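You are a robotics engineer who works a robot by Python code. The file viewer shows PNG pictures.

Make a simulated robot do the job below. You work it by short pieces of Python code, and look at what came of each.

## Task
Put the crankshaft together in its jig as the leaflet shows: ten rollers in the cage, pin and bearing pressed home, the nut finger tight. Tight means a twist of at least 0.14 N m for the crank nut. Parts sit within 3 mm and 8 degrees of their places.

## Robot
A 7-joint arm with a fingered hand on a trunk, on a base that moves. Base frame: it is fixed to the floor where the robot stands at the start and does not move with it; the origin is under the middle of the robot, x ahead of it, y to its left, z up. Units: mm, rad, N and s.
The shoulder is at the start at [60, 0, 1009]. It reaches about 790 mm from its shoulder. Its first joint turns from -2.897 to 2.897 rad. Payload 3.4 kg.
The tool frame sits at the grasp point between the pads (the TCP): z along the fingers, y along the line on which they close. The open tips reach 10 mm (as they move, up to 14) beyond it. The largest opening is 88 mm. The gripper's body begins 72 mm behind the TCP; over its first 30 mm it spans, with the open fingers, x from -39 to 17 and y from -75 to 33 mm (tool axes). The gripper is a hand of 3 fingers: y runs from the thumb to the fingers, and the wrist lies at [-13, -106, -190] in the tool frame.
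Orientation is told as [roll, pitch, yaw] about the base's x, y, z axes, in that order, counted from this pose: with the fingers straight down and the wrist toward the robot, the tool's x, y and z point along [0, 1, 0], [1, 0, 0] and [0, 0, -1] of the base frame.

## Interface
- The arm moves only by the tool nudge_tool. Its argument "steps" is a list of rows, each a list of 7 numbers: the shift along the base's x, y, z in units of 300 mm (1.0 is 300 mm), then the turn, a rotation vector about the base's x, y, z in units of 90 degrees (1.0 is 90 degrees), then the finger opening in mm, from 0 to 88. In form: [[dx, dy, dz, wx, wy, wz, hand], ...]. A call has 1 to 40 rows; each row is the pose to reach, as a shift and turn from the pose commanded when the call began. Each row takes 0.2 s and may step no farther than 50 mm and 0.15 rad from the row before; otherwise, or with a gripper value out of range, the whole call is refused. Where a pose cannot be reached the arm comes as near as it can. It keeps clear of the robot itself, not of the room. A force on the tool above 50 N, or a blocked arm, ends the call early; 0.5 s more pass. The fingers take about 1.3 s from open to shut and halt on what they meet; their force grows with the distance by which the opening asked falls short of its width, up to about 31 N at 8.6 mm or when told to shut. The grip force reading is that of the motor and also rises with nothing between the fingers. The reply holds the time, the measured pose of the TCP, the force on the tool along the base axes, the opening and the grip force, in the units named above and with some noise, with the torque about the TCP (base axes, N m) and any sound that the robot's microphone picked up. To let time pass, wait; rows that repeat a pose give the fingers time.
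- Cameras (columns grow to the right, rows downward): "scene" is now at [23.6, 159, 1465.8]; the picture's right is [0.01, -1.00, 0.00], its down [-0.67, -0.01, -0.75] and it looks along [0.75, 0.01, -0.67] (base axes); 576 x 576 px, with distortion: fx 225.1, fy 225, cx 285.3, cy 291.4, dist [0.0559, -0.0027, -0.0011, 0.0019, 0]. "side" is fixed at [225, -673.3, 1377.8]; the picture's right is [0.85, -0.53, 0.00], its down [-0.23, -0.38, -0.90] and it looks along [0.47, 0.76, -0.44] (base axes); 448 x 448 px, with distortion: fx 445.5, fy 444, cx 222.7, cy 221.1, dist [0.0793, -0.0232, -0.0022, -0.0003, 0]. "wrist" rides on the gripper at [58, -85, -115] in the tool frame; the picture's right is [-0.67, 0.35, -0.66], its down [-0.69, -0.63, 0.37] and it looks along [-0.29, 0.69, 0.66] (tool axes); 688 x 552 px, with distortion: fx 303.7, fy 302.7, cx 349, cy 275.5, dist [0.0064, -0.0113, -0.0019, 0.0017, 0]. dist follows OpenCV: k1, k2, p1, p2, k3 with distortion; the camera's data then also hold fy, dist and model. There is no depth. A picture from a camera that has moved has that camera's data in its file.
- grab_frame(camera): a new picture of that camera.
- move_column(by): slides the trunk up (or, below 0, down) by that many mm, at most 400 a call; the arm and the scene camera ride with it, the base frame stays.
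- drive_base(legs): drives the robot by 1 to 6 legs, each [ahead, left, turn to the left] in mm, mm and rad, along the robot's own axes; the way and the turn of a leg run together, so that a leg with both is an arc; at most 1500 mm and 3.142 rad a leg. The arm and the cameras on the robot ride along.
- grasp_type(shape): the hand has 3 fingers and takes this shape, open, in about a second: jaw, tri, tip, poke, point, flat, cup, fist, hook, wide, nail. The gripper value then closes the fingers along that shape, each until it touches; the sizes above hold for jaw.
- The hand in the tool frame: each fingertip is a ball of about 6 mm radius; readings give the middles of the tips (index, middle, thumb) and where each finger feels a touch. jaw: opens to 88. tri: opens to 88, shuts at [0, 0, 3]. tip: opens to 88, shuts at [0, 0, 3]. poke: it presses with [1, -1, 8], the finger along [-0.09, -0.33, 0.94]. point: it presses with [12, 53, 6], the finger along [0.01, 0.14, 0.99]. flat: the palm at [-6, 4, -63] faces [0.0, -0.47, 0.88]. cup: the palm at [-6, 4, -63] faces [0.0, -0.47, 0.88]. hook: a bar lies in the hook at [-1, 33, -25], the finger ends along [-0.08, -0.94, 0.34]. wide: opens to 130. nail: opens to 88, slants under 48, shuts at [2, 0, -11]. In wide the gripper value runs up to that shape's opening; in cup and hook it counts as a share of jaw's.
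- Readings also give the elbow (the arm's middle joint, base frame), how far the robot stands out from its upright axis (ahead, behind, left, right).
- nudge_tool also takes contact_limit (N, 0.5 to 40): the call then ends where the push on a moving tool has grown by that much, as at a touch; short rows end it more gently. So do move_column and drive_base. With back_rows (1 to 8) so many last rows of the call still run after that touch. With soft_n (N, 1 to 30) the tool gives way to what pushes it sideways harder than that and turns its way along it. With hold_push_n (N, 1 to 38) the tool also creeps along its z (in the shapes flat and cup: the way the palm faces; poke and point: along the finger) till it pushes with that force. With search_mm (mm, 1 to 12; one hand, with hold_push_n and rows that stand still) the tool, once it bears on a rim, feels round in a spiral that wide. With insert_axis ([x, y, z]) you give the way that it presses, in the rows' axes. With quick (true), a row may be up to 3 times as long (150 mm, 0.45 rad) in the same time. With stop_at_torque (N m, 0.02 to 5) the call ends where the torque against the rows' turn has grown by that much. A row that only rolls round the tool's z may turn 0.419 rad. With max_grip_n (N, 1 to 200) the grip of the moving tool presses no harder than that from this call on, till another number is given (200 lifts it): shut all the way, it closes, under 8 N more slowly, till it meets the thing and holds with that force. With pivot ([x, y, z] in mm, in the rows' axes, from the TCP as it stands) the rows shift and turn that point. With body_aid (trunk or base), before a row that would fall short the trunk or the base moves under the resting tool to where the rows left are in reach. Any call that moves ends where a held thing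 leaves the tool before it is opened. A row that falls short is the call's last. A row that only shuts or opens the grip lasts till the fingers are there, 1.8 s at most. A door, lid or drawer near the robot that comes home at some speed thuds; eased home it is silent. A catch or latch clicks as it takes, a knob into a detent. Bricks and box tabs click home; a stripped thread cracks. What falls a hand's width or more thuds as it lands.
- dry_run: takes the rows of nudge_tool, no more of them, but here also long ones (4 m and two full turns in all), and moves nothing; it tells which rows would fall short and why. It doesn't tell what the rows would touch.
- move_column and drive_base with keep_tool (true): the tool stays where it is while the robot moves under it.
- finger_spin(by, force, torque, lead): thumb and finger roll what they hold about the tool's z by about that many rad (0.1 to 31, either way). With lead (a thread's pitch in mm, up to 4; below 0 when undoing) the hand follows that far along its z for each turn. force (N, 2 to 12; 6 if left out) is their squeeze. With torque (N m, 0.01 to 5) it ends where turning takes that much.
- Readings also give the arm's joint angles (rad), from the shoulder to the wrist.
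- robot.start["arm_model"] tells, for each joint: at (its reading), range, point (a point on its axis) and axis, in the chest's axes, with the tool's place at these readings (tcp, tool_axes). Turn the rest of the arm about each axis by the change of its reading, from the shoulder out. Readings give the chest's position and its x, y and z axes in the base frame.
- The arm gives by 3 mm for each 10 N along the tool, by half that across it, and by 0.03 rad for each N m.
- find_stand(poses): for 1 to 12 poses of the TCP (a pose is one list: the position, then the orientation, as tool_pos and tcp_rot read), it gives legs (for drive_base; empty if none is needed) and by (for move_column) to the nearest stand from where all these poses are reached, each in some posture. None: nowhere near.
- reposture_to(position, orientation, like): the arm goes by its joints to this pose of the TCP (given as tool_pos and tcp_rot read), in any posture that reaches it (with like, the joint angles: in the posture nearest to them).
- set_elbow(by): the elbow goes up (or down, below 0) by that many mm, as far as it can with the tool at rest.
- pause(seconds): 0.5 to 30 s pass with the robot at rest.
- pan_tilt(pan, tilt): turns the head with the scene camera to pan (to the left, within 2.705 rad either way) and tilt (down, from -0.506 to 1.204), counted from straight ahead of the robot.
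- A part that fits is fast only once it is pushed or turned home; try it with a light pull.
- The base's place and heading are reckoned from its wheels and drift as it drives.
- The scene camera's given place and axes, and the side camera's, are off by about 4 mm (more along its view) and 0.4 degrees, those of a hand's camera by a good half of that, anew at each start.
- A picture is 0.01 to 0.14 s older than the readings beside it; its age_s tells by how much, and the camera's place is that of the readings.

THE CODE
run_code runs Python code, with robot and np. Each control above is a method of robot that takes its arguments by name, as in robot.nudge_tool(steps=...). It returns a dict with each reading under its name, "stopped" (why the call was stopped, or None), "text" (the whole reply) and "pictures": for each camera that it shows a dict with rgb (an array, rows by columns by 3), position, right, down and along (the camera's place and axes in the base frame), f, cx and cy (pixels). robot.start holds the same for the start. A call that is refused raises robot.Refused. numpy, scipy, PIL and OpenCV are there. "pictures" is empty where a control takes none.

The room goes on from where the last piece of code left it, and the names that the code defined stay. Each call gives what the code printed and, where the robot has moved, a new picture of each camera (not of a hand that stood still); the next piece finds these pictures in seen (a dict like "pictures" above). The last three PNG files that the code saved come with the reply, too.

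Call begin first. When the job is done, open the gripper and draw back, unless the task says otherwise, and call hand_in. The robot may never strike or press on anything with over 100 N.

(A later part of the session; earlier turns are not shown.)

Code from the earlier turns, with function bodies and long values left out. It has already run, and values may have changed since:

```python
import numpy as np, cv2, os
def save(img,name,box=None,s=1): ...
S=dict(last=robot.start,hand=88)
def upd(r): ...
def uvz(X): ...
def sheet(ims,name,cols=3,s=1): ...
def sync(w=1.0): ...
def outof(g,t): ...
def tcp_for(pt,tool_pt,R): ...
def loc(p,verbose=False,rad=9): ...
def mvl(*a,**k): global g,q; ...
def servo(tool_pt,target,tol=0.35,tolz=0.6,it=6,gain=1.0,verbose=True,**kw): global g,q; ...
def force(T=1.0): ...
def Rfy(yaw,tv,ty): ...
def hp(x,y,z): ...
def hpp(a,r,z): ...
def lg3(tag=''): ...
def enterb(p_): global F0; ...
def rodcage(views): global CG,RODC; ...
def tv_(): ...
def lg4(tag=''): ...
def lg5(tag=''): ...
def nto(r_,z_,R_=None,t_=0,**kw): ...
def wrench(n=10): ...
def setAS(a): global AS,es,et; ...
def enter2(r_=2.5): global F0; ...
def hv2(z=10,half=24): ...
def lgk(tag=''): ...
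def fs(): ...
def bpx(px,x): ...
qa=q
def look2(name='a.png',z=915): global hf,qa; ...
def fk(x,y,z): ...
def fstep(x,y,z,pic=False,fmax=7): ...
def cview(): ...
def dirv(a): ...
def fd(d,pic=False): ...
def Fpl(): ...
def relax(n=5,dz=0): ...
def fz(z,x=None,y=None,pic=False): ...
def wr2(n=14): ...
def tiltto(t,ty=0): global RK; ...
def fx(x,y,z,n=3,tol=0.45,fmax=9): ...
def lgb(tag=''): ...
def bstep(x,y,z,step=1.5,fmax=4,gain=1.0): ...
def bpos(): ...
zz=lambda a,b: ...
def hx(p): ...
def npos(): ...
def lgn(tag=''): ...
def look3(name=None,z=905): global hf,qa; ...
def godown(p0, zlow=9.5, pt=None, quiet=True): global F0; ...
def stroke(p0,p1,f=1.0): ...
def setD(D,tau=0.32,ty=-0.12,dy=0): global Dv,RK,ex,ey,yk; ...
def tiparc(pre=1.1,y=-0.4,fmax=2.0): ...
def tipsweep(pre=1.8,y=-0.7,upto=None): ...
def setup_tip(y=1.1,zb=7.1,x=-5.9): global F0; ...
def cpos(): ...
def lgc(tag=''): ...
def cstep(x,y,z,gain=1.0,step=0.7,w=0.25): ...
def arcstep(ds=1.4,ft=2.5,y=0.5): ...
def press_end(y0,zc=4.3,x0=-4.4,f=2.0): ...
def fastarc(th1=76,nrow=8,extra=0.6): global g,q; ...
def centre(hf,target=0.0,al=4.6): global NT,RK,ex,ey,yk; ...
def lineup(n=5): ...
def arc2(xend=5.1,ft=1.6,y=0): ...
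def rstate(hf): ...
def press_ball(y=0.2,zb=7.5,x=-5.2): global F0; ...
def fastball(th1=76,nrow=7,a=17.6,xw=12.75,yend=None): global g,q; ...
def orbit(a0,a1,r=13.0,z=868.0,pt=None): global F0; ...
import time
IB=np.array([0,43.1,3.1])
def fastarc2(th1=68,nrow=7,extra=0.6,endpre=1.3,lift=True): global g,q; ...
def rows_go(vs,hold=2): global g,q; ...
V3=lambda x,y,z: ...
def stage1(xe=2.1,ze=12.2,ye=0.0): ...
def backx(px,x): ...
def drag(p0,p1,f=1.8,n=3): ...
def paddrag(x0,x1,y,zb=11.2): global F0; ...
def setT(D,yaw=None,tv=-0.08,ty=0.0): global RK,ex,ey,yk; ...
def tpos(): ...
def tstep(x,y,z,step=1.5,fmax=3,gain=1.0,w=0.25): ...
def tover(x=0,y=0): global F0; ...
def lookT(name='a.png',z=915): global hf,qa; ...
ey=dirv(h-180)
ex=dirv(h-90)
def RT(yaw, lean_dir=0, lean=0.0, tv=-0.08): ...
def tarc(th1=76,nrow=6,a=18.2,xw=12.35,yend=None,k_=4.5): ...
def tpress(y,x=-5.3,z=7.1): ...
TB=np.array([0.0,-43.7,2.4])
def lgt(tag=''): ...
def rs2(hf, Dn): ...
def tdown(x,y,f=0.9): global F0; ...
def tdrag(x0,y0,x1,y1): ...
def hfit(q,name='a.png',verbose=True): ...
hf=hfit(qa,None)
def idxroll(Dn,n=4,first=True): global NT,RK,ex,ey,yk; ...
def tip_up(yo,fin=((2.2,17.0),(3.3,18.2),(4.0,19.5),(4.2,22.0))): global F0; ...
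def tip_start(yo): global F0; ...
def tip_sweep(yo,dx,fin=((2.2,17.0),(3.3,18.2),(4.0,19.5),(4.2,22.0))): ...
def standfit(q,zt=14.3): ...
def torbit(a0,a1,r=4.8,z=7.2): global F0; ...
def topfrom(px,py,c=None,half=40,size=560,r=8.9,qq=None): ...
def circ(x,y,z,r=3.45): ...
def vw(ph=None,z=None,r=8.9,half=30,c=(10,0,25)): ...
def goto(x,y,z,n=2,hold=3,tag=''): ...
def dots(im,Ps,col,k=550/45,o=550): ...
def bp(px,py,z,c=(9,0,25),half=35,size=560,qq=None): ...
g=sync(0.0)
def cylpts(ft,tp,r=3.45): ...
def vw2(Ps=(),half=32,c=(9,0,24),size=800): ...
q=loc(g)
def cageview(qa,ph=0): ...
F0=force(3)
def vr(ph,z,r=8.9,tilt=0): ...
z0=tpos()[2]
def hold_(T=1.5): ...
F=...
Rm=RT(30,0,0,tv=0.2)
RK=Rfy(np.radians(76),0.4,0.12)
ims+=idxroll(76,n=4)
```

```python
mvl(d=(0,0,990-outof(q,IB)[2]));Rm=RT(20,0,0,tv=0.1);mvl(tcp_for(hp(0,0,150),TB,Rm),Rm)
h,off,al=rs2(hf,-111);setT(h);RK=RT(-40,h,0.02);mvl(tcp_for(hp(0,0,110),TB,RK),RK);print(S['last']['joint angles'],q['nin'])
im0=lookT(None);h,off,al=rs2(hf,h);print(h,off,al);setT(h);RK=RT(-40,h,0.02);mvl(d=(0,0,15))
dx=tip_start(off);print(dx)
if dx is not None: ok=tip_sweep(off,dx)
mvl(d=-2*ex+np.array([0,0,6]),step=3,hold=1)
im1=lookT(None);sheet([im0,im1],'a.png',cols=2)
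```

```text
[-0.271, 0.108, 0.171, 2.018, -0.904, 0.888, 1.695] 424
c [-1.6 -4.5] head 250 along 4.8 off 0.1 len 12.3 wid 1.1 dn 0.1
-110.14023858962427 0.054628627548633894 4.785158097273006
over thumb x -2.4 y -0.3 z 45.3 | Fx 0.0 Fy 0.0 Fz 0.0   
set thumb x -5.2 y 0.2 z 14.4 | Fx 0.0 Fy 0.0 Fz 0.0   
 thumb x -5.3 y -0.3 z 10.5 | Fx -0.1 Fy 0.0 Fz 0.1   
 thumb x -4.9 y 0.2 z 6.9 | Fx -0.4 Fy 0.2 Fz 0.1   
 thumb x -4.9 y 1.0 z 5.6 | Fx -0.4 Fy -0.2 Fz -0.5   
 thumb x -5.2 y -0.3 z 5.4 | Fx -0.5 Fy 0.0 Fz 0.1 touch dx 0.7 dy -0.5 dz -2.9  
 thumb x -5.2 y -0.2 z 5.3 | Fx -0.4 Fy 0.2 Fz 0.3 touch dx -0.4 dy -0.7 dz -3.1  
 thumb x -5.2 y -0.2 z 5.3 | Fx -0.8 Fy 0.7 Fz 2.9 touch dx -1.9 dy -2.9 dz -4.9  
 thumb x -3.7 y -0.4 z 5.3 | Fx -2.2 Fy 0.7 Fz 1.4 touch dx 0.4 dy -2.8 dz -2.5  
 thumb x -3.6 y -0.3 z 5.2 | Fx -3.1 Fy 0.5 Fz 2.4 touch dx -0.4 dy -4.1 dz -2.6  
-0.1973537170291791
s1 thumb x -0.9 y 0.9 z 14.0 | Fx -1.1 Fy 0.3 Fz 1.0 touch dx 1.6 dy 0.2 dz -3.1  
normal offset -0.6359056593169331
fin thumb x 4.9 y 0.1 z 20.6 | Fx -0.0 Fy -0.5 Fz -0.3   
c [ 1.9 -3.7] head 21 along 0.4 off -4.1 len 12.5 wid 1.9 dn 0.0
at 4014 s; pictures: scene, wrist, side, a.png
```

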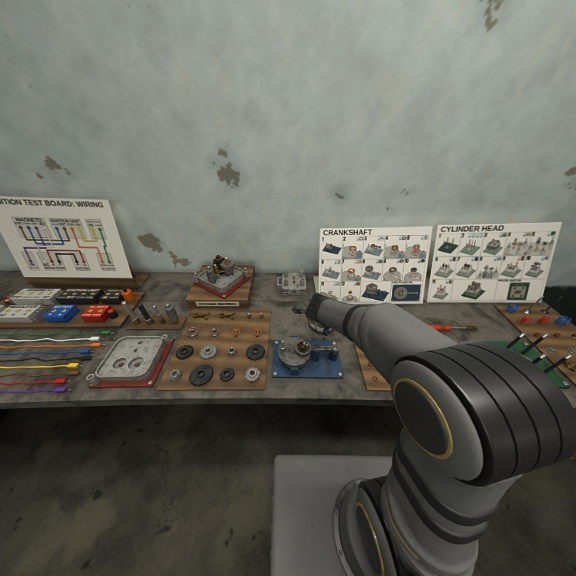

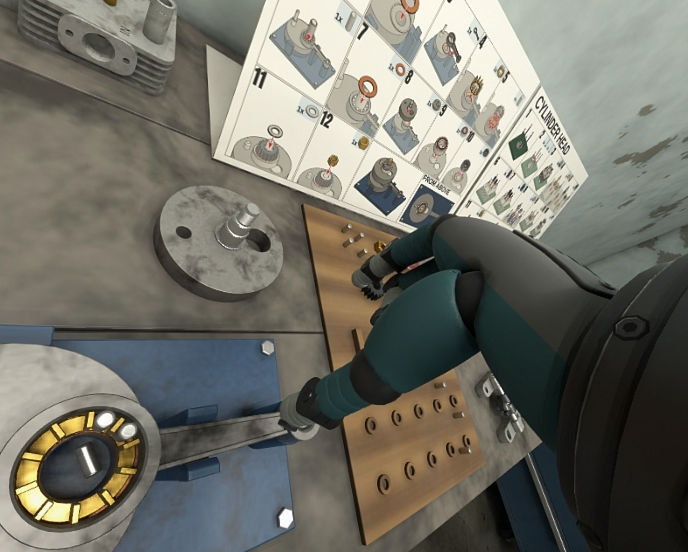

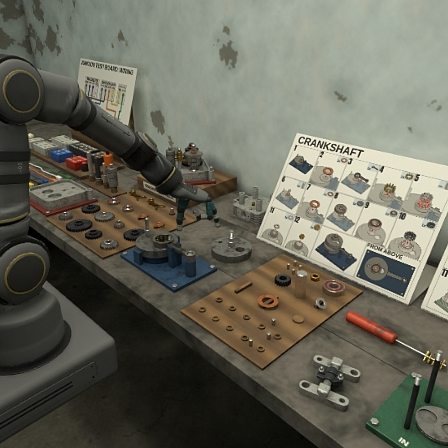

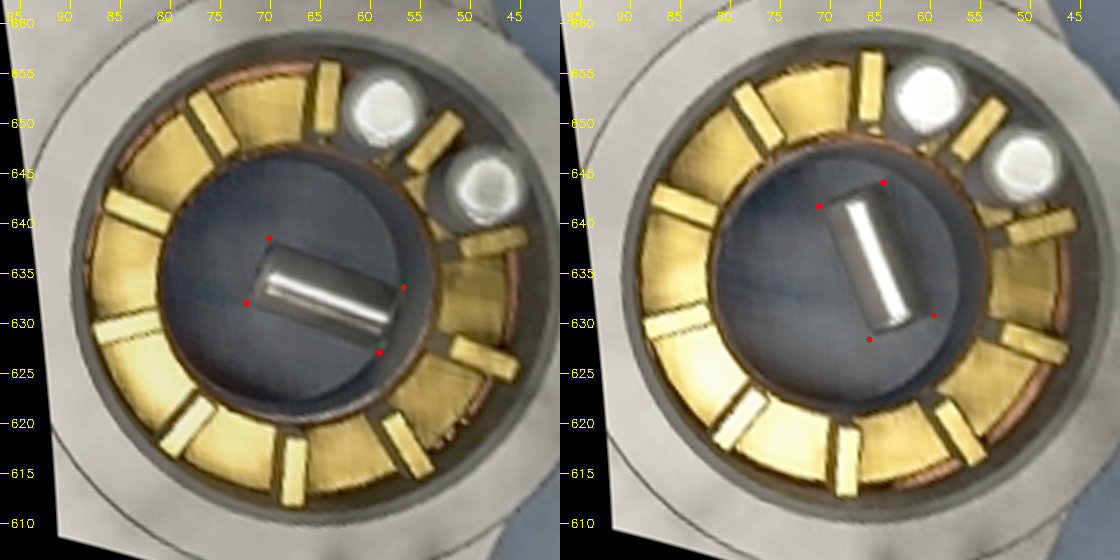

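```python
def yawof(R):
    y=uvz(R[:,1]);a=np.degrees(np.arctan2(y[1],y[0]));return a+360 if a<-100 else a
def reorient(R,pt):
    y0,y1=yawof(S['cR']),yawof(R)
    zl=min(outof(q,TB)[2],outof(q,IB)[2])
    if abs(y1-y0)>25:
        mvl(d=(0,0,max(0,950-zl)));n=int(np.ceil(abs(y1-y0)/60))
        for k in range(1,n+1):
            Rm=Rfy(np.radians(y0+(y1-y0)*k/n),0.15,0);mvl(tcp_for(hp(0,0,150),(0,0,0),Rm),Rm)
        if abs(S['last']['joint angles'][2])>0.75: r=upd(robot.set_elbow(by=100));sync();mvl(d=(0,0,0))
    else: mvl(d=(0,0,max(0,925-zl)))
    mvl(tcp_for(hp(0,0,110),pt,R),R)
def tip_sweep(yo,dx,fin=((2.2,17.0),(3.3,18.2),(4.0,19.5),(4.2,22.0))):
    b=tpos();rows_go([V3(x+dx-b[0],(yo*0.6-b[1])*k/3,z-b[2]) for k,(x,z) in enumerate([(-3.5,8.0),(-2.9,10.7),(-2.0,12.4),(-1.2,13.7)])],hold=3);lgt('s1')
    if np.linalg.norm(fs()-F0)<0.6: print('lost');return False
    b=tpos();P=[(0.0,15.0),(0.9,15.8)]+list(fin)
    rows_go([V3(x+dx-0.1-b[0],0.5*(0-b[1]),z+0.35-b[2]) for x,z in P],hold=2);lgt('fin');return True
def thumb_yaw(D):
    c=[np.clip((D+130)%360-130,-40,45),np.clip(D%360,124,152)];e=[abs((D-y+180)%360-180) for y in c];y=c[int(np.argmin(e))]
    if -18<y<18: y=-20 if (D+180)%360-180<8 else 22
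    return y
def cycle():
    global RK
    ims=[];h=(np.degrees(hf['h'])+40)%180-40;h,off,al=rs2(hf,h)
    if abs(off)>1.0:
        reorient(Rfy(np.radians(h),0.4,0.12),IB);ims.append(look3());ims+=idxroll(h,n=5)[-1:]
        if hf['len']<8: return ims
        h,off,al=rs2(hf,h)
    if al<0: h+=180
    h,off,al=rs2(hf,h);setT(h);y=thumb_yaw(h);RK=RT(y,h,0.02);print('D %.0f off %.1f al %.1f yaw %.0f'%(h,off,al,y))
    if abs(off)>1.6: return ims
    reorient(RK,TB);lookT(None);h,off,al=rs2(hf,h);setT(h);mvl(d=(0,0,15))
    if al<3.8:
        x0=max(al-6.0,-4.6);tdrag(x0,off,x0+5.2-al,off);ims.append(lookT(None));h,off,al=rs2(hf,h);setT(h);mvl(d=(0,0,15))
        if al<3.8 or abs(off)>1.6: return ims
    dx=tip_start(off)
    if dx is not None: tip_sweep(off,dx)
    mvl(d=-2*ex+np.array([0,0,6]),step=3,hold=1);ims.append(lookT(None));return ims
t0=time.time();ims=cycle();sheet(ims,'a.png',cols=4,s=0.7);print(time.time()-t0,S['last']['joint angles'])
```

```text
c [ 2. -4.] head 23 along 0.4 off -4.4 len 12.6 wid 2.0 dn -0.2
state 23 off -4.4 al 0.4
down nail [ 3.1 -5.2  7.1] F [-0.1  0.2  3.2] [None, None, None] 
end  nail [-0.9 -0.3  5.6] F [-0.2  0.1  1.2] [[-0.9, 47.1, 6.8], None, None] 
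c [-4.1 -2.8] head 206 along 4.9 off 0.7 len 12.3 wid 1.9 dn 0.4
state 26 off -0.7 al -4.9
D 206 off 0.7 al 4.9 yaw 152
c [-3.6 -2.7] head 199 along 4.3 off 1.4 len 11.3 wid 1.6 dn 0.6
loc in 22/35 sig 0.27 d [-0.05  1.02  0.67]
loc in 21/29 sig 0.23 d [0.83 0.87 0.54]
loc in 17/28 sig 0.29 d [1.94 1.5  0.74]
loc in 14/25 sig 0.22 d [ 1.04 -0.63  1.31]
over thumb x -2.2 y 1.1 z 45.2 | Fx 0.0 Fy 0.0 Fz 0.0   
loc in 19/27 sig 0.27 d [ 0.54 -0.56  0.9 ]
loc in 14/18 sig 0.36 d [ 1.49 -0.52  1.01]
loc in 12/14 sig 0.40 d [ 1.45 -0.4   0.9 ]
loc in 12/14 sig 0.43 d [-0.27  1.17  1.32]
loc in 8/13 sig 0.48 d [-0.22  1.11  1.33]
set thumb x -5.1 y 1.6 z 14.5 | Fx 0.0 Fy 0.0 Fz 0.0   
loc in 13/16 sig 0.24 d [ 1.1  -0.08  0.58]
 thumb x -5.2 y 1.5 z 11.0 | Fx 0.2 Fy 0.6 Fz 2.6 touch dx 0.4 dy -0.1 dz -4.2  
loc in 5/9 sig 0.63 d [-0.16 -1.16  2.53]
 thumb x -5.4 y 1.6 z 6.5 | Fx 0.3 Fy -0.4 Fz 0.8 touch dx -2.8 dy 0.7 dz 0.2  
loc in 9/12 sig 0.43 d [-0.19 -1.19  2.9 ]
 thumb x -5.5 y 1.3 z 6.9 | Fx -0.2 Fy -0.8 Fz 0.3 touch dx -2.3 dy 1.3 dz -0.3  
loc in 5/8 sig 0.65 d [ 1.17 -0.76  1.79]
 thumb x -4.9 y 1.4 z 6.8 | Fx -0.1 Fy -0.8 Fz 5.1 touch dx -3.4 dy 2.2 dz -5.7  
loc in 9/11 sig 0.43 d [ 0.77 -0.67  1.07]
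 thumb x -4.6 y 1.6 z 6.2 | Fx -0.7 Fy -0.7 Fz 7.3 touch dx -5.1 dy 1.9 dz -3.6  
loc in 6/11 sig 0.47 d [1.05 0.07 1.89]
 thumb x -4.7 y 0.8 z 6.2 | Fx -0.9 Fy -0.2 Fz 9.4 touch dx -5.9 dy 3.0 dz -5.5  
loc in 7/13 sig 0.48 d [0.11 0.47 0.73]
 thumb x -5.2 y 1.5 z 6.8 | Fx -1.2 Fy -1.2 Fz 11.3 touch dx -4.8 dy 1.8 dz -5.6  
loc in 11/13 sig 0.47 d [-0.51 -0.22  1.73]
 thumb x -4.5 y 0.8 z 6.3 | Fx -2.2 Fy -1.6 Fz 12.6 touch dx -5.8 dy 3.0 dz -4.6  
loc in 9/15 sig 0.45 d [ 0.91 -0.46  1.58]
 thumb x -4.5 y 1.3 z 6.2 | Fx -2.9 Fy -1.9 Fz 15.0 touch dx -5.6 dy 2.5 dz -4.8  
loc in 11/19 sig 0.32 d [ 0.55 -1.14  1.4 ]
s1 thumb x -2.3 y 1.7 z 6.3 | Fx -7.9 Fy 0.3 Fz 1.2 touch dx -0.6 dy 2.7 dz -0.4  
loc in 19/21 sig 0.28 d [0.2  0.02 1.49]
fin thumb x 5.5 y 0.0 z 21.5 | Fx -1.4 Fy 0.1 Fz -0.2 touch dx 6.1 dy -1.0 dz -2.3  
loc in 15/20 sig 0.31 d [ 0.98 -0.1   0.2 ]
loc in 15/25 sig 0.25 d [ 1.88 -0.55  1.61]
loc in 19/27 sig 0.25 d [0.79 0.67 0.28]
loc in 26/30 sig 0.22 d [1.67 0.39 0.96]
c [-7.6  4.5] head 72 along 2.0 off 8.6 len 5.3 wid 4.6 dn -1.2
314.25620555877686 [-0.026, 0.483, 0.489, 1.665, -0.084, 1.763, -2.915]
at 4112 s; pictures: scene, wrist, side, a.png
```

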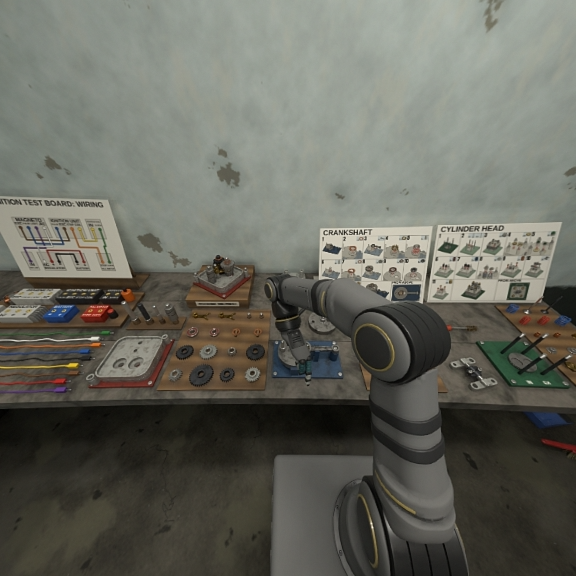

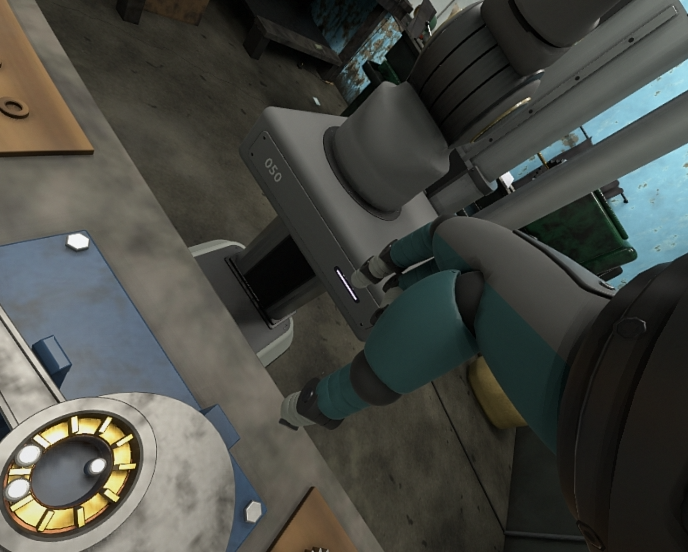

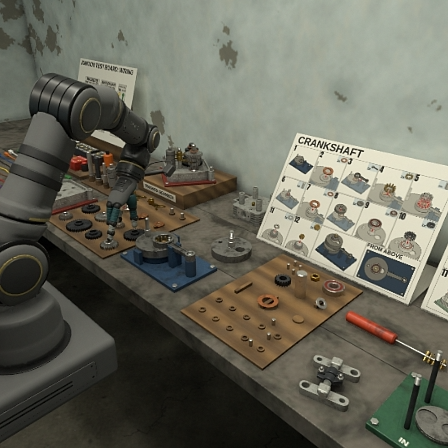

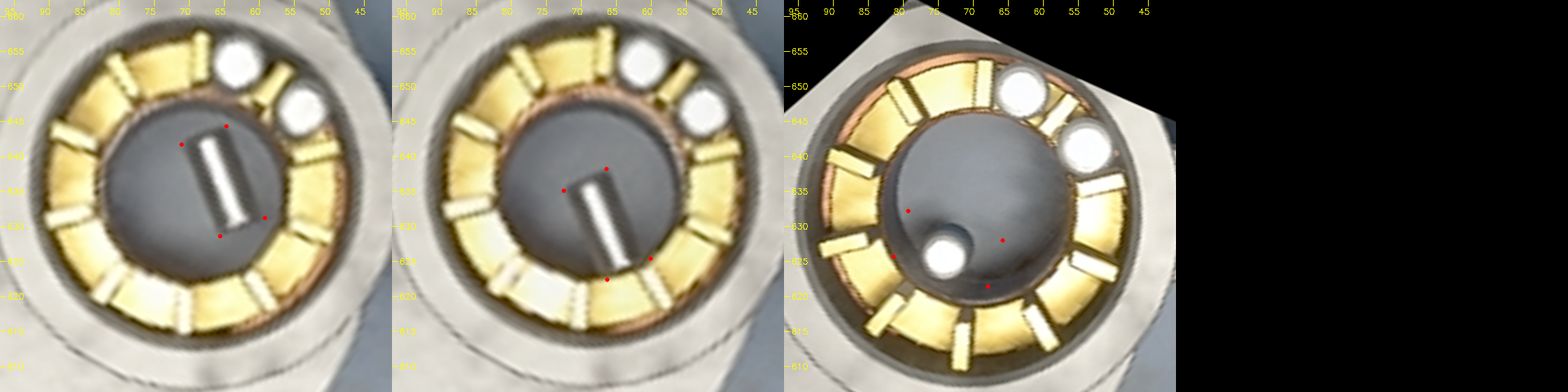

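```python
import time, inspect
print(yawof(S['cR']), yawof(RK))
```

```text
199.48628662411687 199.4500288650084
at 4112 s; pictures: none, as the robot has not moved
```

```python
mvl(d=(0,0,45))
for y_ in (170,145,122):
    Rm=Rfy(np.radians(y_),0.0,0);mvl(tcp_for(hp(0,0,135),TB,Rm),Rm)
print(np.round(S['last']['joint angles'],2))
setT(157,122);RK=RT(122,157+180,0.10)
mvl(tcp_for(hp(0,0,110),TB,RK),RK)
lookT(None);c=standfit(qa);cageview(qa,-4)
print(np.round(S['last']['joint angles'],2))
```

```text
[ 0.11  0.38  0.32  1.58  0.48  1.47 -2.04]
c [-9.2  6.1] head 235 along 0.3 off -11.0 len 5.5 wid 4.9 dn -1.4
standing at [-7.7  4.3] ang 151 r 8.8 area 20.5
[ 0.03  0.62  0.36  1.45  0.56  1.42 -1.99]
at 4120 s; pictures: scene, wrist, side, a.png
```

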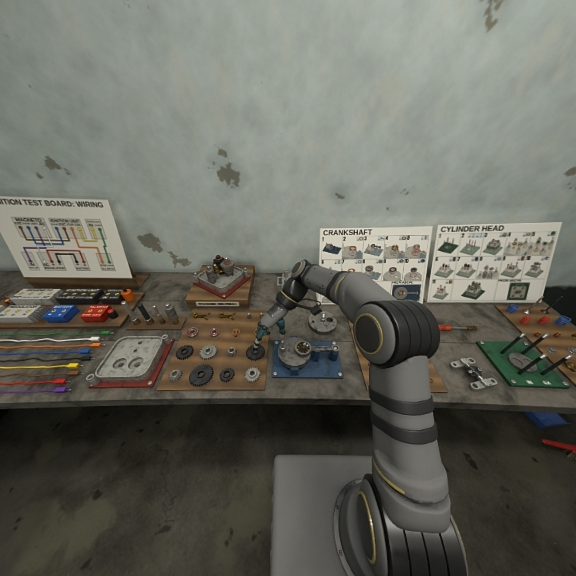

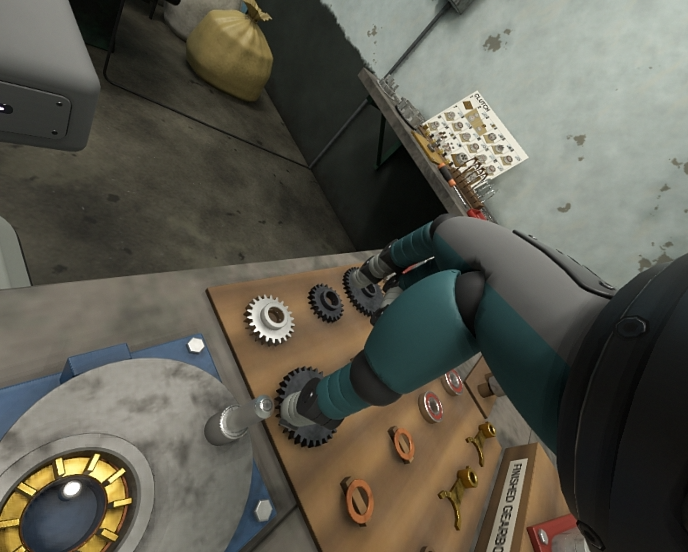

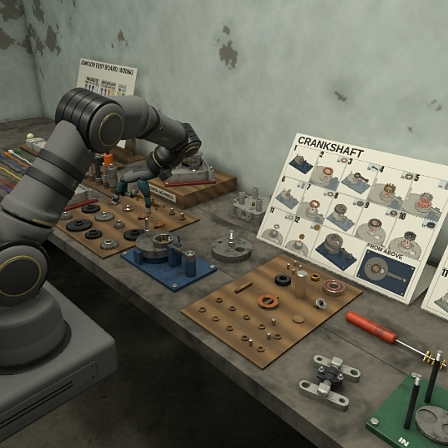

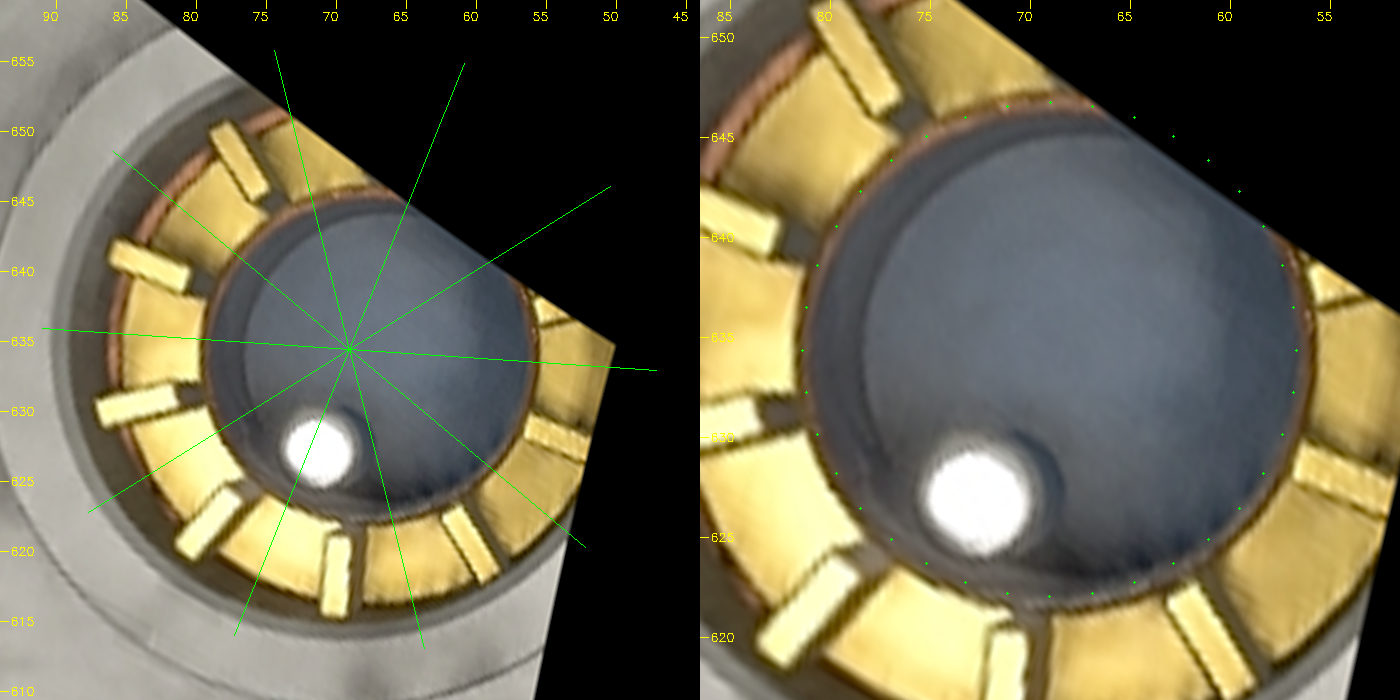

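```python
setT(154,122);RK=RT(122,154+180,0.10)
tover(1,0)
mvl(d=fk(2,0,24)-outof(q,TB),step=4);servo(TB,fk(3,0,23),tol=0.6,tolz=1.0,it=3,verbose=False);lgt()
for x in (5.5,6.8,7.8):
    if not tstep(x,0,23,fmax=1.0): break
tstep(-1,0,22);servo(TB,fk(-1.2,0,21),tol=0.5,tolz=1.0,it=3,verbose=False);lgt()
tstep(-1.2,0,16);tstep(-1.2,0,11);tstep(-1.2,0,6.5)
save(vr(-3,14.2),'a.png')
```

```text
over thumb x 0.6 y 0.3 z 45.3 | Fx 0.0 Fy 0.0 Fz 0.0   
 thumb x 3.4 y -0.3 z 22.8 | Fx 0.3 Fy 0.3 Fz 0.3   
 thumb x 5.4 y 0.4 z 22.6 | Fx -0.1 Fy 0.3 Fz -0.1   
 thumb x 6.9 y -0.6 z 23.2 | Fx -0.3 Fy 0.2 Fz 0.1 touch dx 5.0 dy -0.2 dz -0.5  
 thumb x 7.4 y 0.3 z 23.9 | Fx -0.9 Fy -0.1 Fz -0.0 touch dx 4.8 dy -0.4 dz -0.8  
 thumb x -1.2 y 0.2 z 21.6 | Fx -0.1 Fy 0.0 Fz 0.2   
 thumb x -1.2 y 0.2 z 21.6 | Fx -0.1 Fy 0.0 Fz 0.2   
 thumb x -1.4 y 0.1 z 15.6 | Fx -0.3 Fy 0.1 Fz -0.3   
 thumb x -1.3 y 0.2 z 10.8 | Fx -0.4 Fy 0.1 Fz 0.4   
 thumb x -1.4 y 0.4 z 7.1 | Fx -0.3 Fy 0.1 Fz -0.3
at 4139 s; pictures: scene, wrist, side, a.png
```

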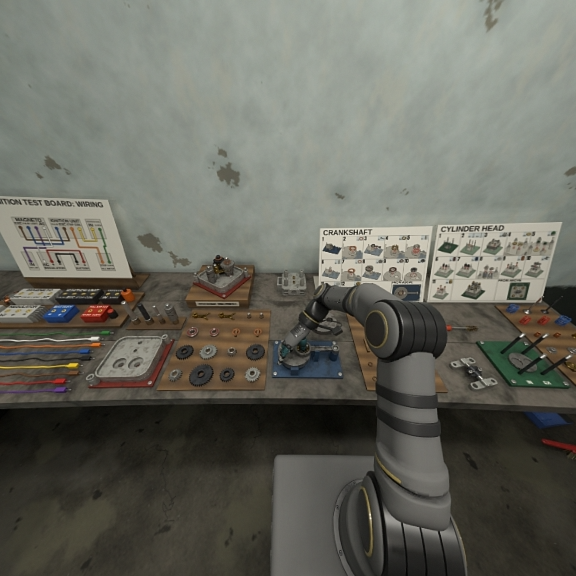

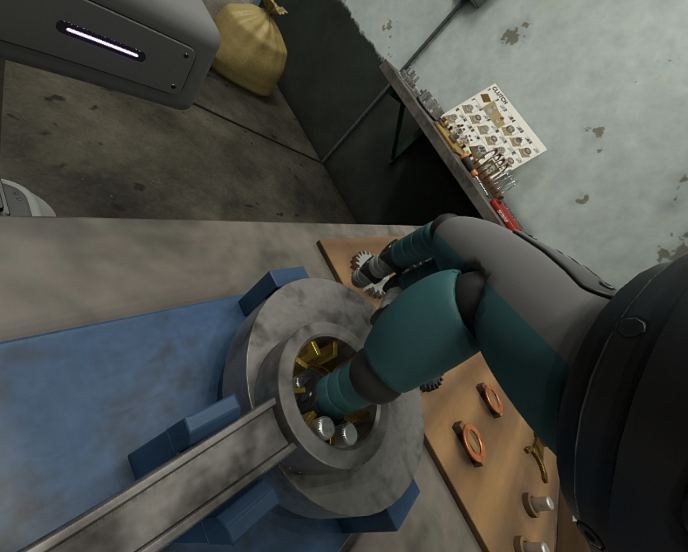

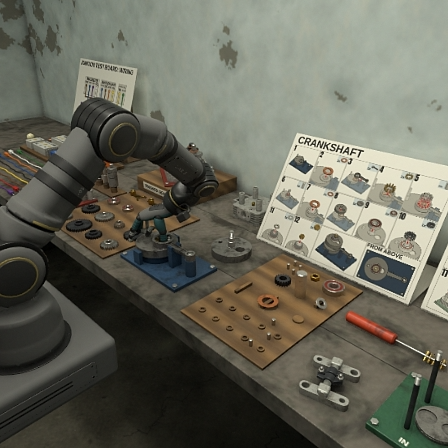

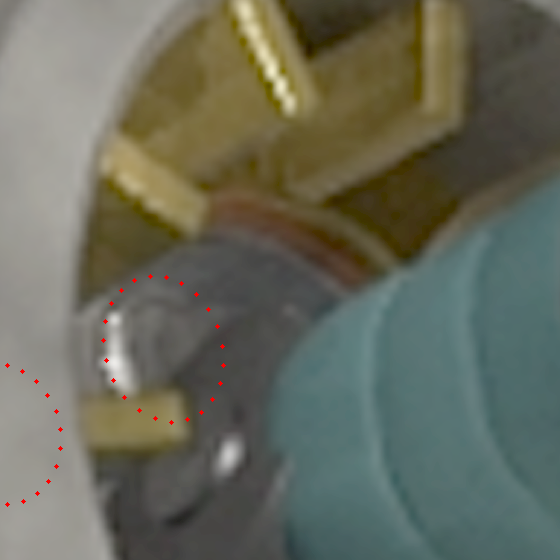

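```python
F0=force(2)
goto(0.3,-0.5,6.2,tag='press');F=hold_(1.0)
ims=[vr(-3,14.2)]
sheet(ims,'a.png',cols=1)
```

```text
press thumb x 0.2 y -1.1 z 5.7 | Fx -0.6 Fy -0.2 Fz 0.0 touch dx 2.5 dy 1.2 dz -1.6  
held ang -11 thumb x 0.2 y -1.1 z 5.7 | Fx -1.8 Fy 0.3 Fz 0.1 touch dx 2.5 dy -0.2 dz -0.9
at 4143 s; pictures: scene, wrist, side, a.png
```

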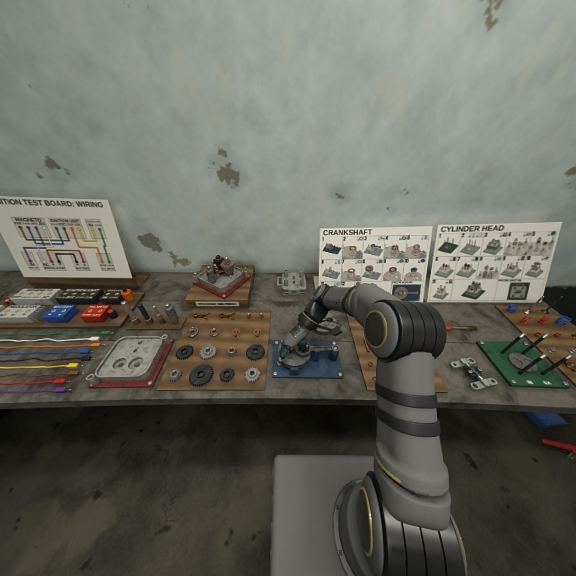

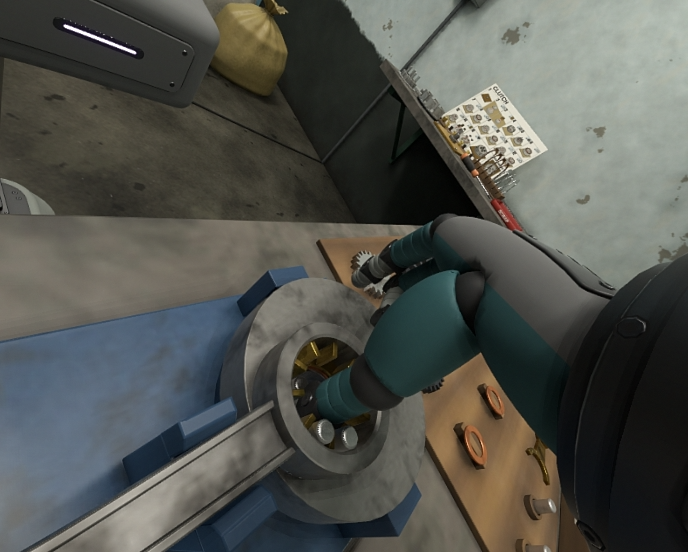

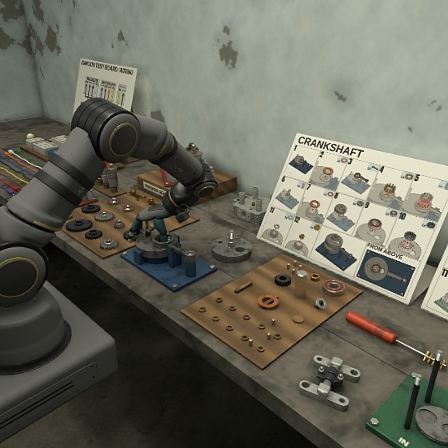

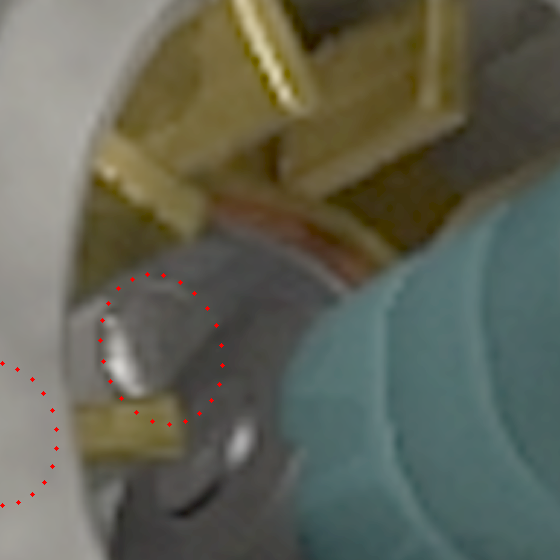

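```python
goto(0.7,-0.7,9.0,tag='l1');F=hold_(0.8);ims=[vr(-3,17.2)]
if abs(F@ey)<1.2 and -F@ex>1.5:
    goto(0.7,-0.6,12.0,tag='l2');F=hold_(0.8);ims.append(vr(-3,20.2))
sheet(ims,'a.png',cols=2)
```

```text
l1 thumb x 0.1 y -0.2 z 8.3 | Fx -2.2 Fy -0.4 Fz -0.8 touch dx 5.4 dy 2.4 dz 1.0  
held ang 7 thumb x 0.1 y -0.2 z 8.3 | Fx -2.2 Fy -0.3 Fz -0.7 touch dx 5.6 dy 1.7 dz 0.7  
l2 thumb x 0.6 y -1.7 z 13.2 | Fx -1.9 Fy -0.9 Fz -0.7 touch dx 4.7 dy 2.7 dz 0.1  
held ang 37 thumb x 0.6 y -1.7 z 13.2 | Fx -2.1 Fy -1.6 Fz -0.5 touch dx 4.4 dy 3.5 dz 2.6
at 4148 s; pictures: scene, wrist, side, a.png
```

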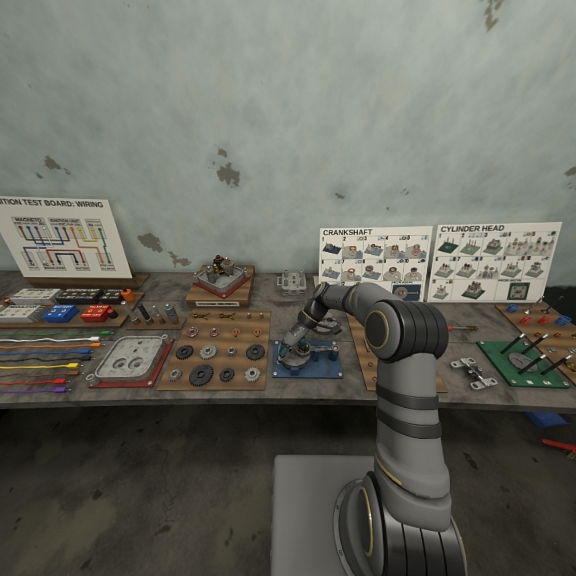

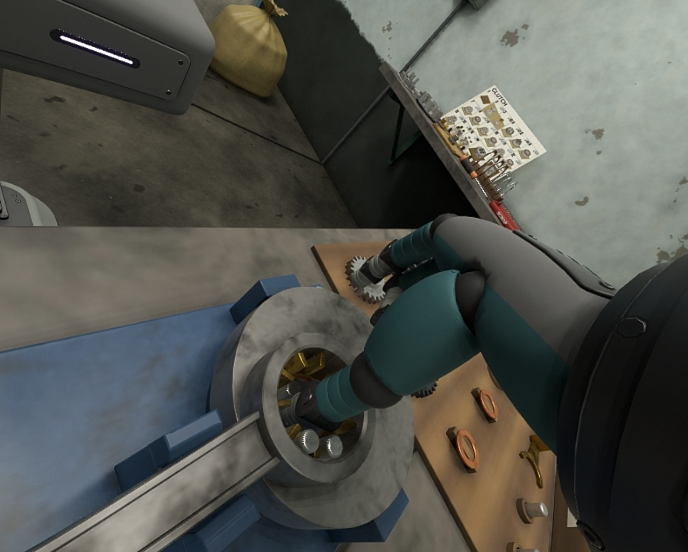

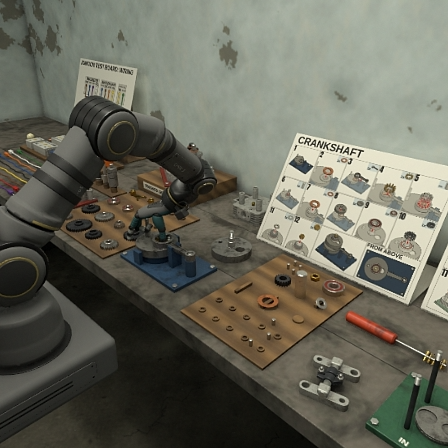

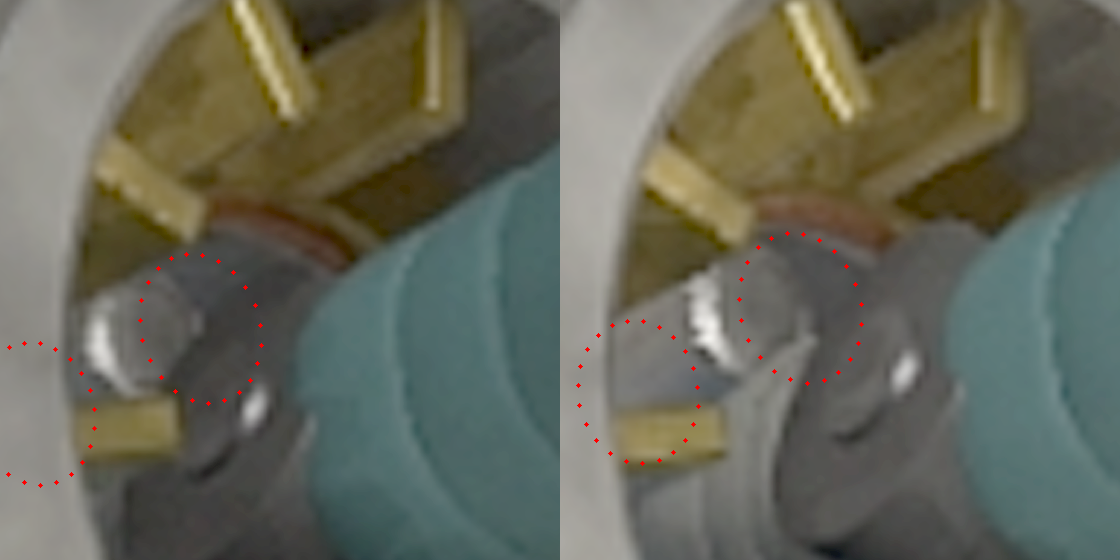

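```python
for z in (17,18,19,20,21,22):
    p_=bp(190,316,z,c=(9,0,24),half=32,size=560);print(z,p_,'r %.1f th %.0f'%(np.hypot(*p_),np.degrees(np.arctan2(p_[1],p_[0]))))
mvl(d=(0,0,0),w=0);F=hold_(1.5)
sheet([vw2(size=700),vw2(cylpts((8.9*np.cos(0.2),8.9*np.sin(0.2),5),(8.9*np.cos(0.2),8.9*np.sin(0.2),19.2)),size=700)],'a.png',cols=2)
```

```text
17 [9.4 0.2] r 9.4 th 1
18 [9.1 0.9] r 9.1 th 6
19 [8.8 1.6] r 8.9 th 10
20 [8.5 2.3] r 8.8 th 15
21 [8.2 3. ] r 8.7 th 20
22 [7.8 3.7] r 8.6 th 25
held ang 40 thumb x 1.6 y -1.9 z 12.7 | Fx -1.4 Fy -1.2 Fz -0.2 touch dx 6.6 dy -0.3 dz -1.0
at 4152 s; pictures: scene, wrist, side, a.png
```

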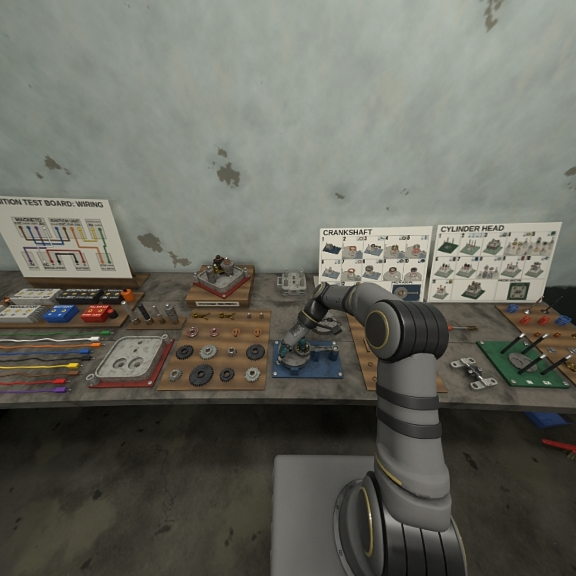

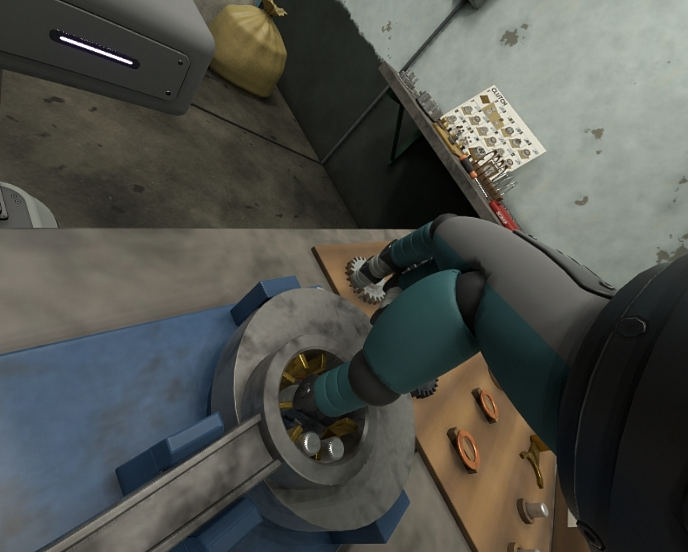

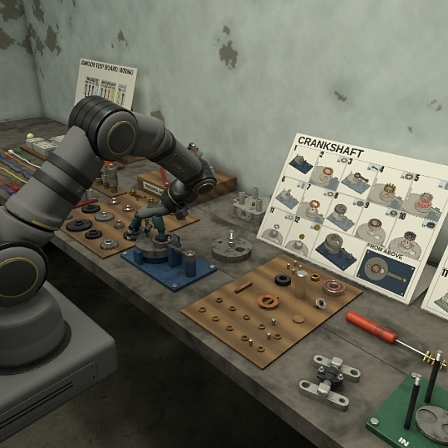

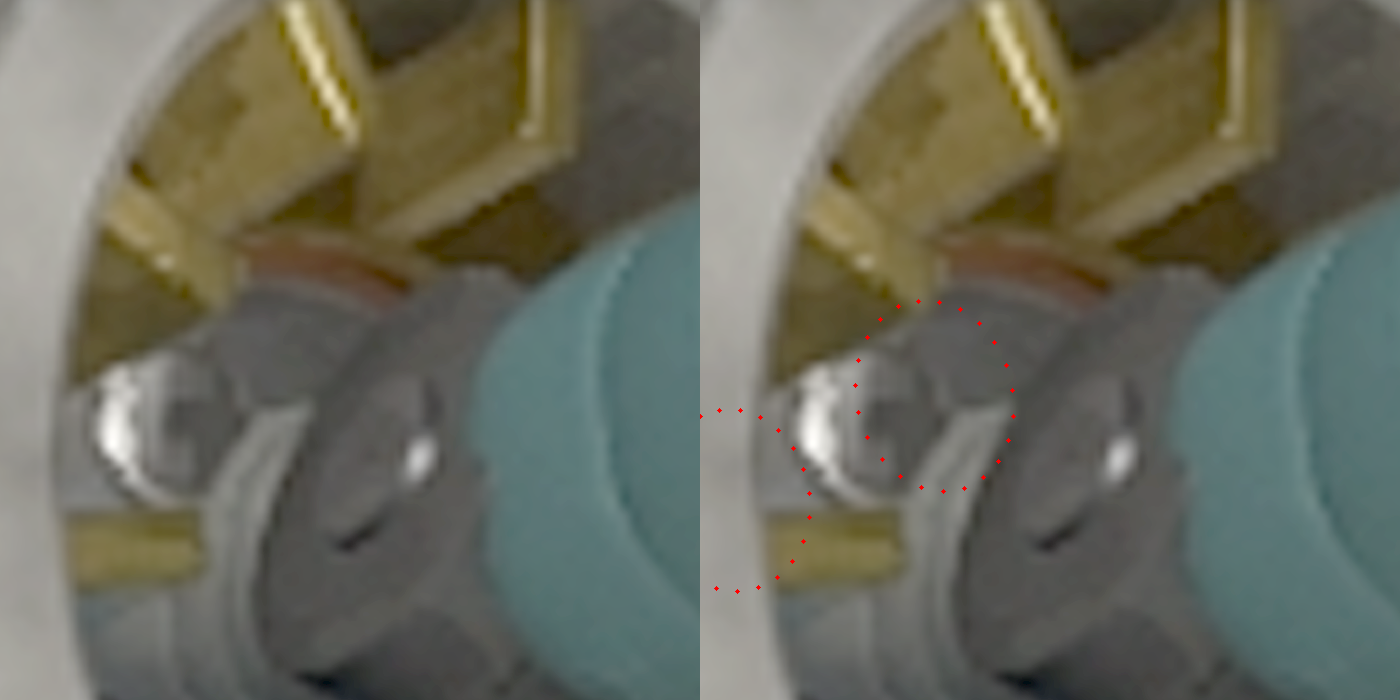

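```python
def bps(px,py,zs,size=560):
    for z in zs:
        p_=bp(px,py,z,c=(9,0,24),half=32,size=size);print(z,p_,'r %.1f th %.0f'%(np.hypot(*p_),np.degrees(np.arctan2(p_[1],p_[0]))),end=' | ')
    print()
bps(172,425,(17,18,19,20,21),700)
RK0=RK.copy();setT(186,122);RK=RK0
print(tpos())
goto(0.7,0.0,13.0,n=3,tag='centre');F=hold_(1.0)
save(vw2(size=700),'a.png')
```

```text
17 [8.2 3.2] r 8.8 th 21 | 18 [7.9 3.8] r 8.8 th 26 | 19 [7.6 4.5] r 8.8 th 31 | 20 [7.4 5.2] r 9.0 th 35 | 21 [7.1 5.8] r 9.2 th 39 | 
[ 0.34 -2.49 12.66]
centre thumb x 1.3 y 0.7 z 12.9 | Fx 0.3 Fy -0.1 Fz -0.3   
held ang 41 thumb x 1.3 y 0.7 z 12.9 | Fx -0.1 Fy -0.1 Fz -0.1
at 4154 s; pictures: scene, wrist, side, a.png
```

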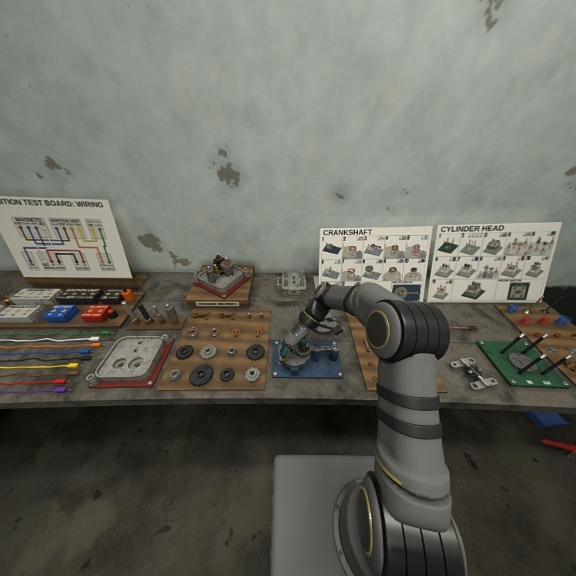

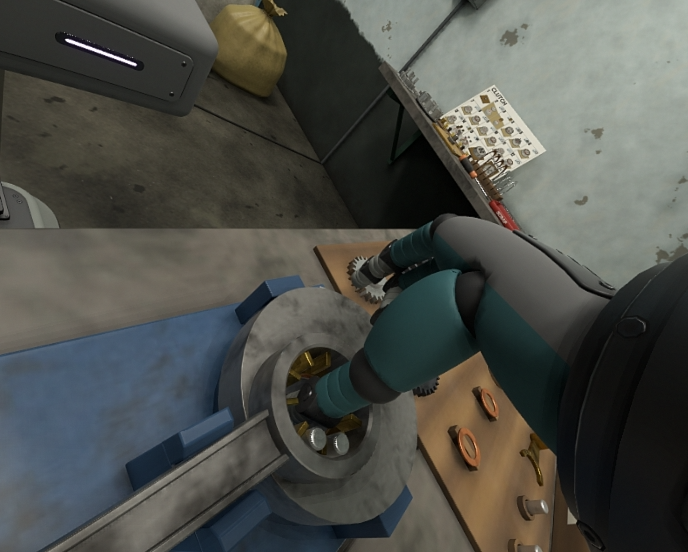

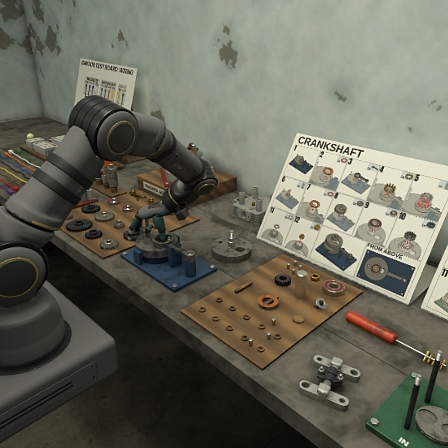

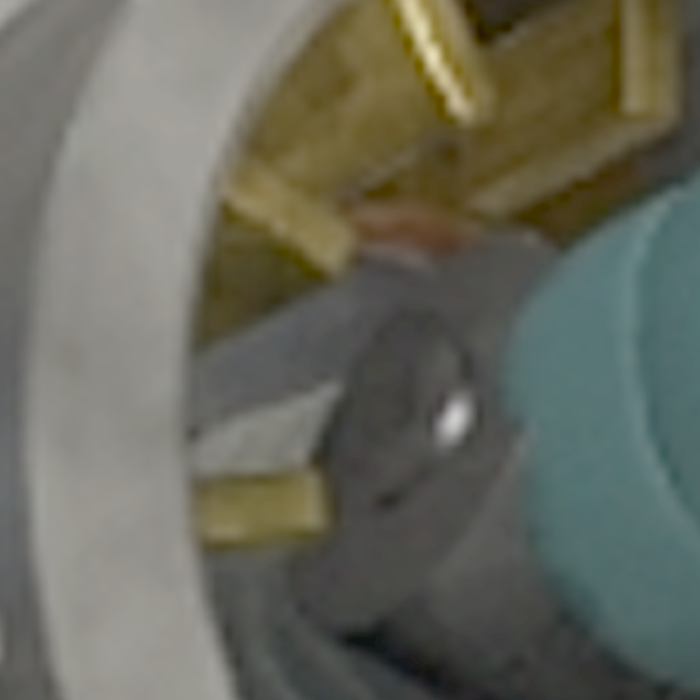

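```python
mvl(d=fk(0,0,22)-outof(q,TB),step=3);mvl(d=(0,0,35),step=6)
lookT(None);c=standfit(qa);cageview(qa,-4)
mvl(tcp_for(fk(0,0,55),TB,RK),RK);mvl(d=(0,0,0))
def relook():
    global g,q
    g=sync(0.0);q=loc(g);return q
p0=tpos();print(p0)
for by in (6,6,6,-18,13,-13):
    t0=S['last']['time'] if 'time' in S['last'] else None
    r=upd(robot.move_column(by=by));relook();p1=tpos();print(by,(p1-p0).round(2),r['stopped']);p0=p1
print(r['text'])
```

```text
c [1.4 2. ] head 28 along 2.1 off 1.1 len 12.7 wid 2.4 dn -0.4
standing at [-1.7  0. ] ang 179 r 1.7 area 10.6
[-0.24  0.2  56.4 ]
6 [-0.44  0.01  6.48] None
6 [0.33 0.3  5.06] None
6 [-0.01 -0.1   6.72] None
-18 [ -0.85  -0.02 -18.09] None
13 [ 0.19  0.02 12.47] None
-13 [  0.26  -0.16 -12.28] None
clock: 4165.6
tool_pos: [572.4, 239.3, 897.4]
tcp_rot: [0.047, -0.171, 2.347]
ft_force: [0.3, 0.1, -0.2]
ft_torque: [0.01, 0.02, -0.02]
finger_gap: 75.5
grip_force: 0.0
shape: tip
fingertips: [[0.6, 41.5, 3.3], [-8.2, -3.1, -40.4], [0.2, -43.7, 3.2]]
joint angles: [0.136, 0.593, 0.291, 1.58, 0.557, 1.431, -2.175]
elbow: [428.6, 41.7, 1205.9]
trunk travel left (down, up): [-480.0, 110.0]
robot x, y, heading: [198.4, 5.4, 0.224]
stands out: [560.0, 267.0, 274.0, 268.0]
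chest position: [198.8, 4.8, 1010.2]
chest axes: [[0.9745, 0.2242, 0.0001], [-0.2242, 0.9745, -0.0006], [-0.0002, 0.0005, 1.0]]
head pan, tilt: [0.002, 0.73]
at 4166 s; pictures: scene, wrist, side, a.png
```

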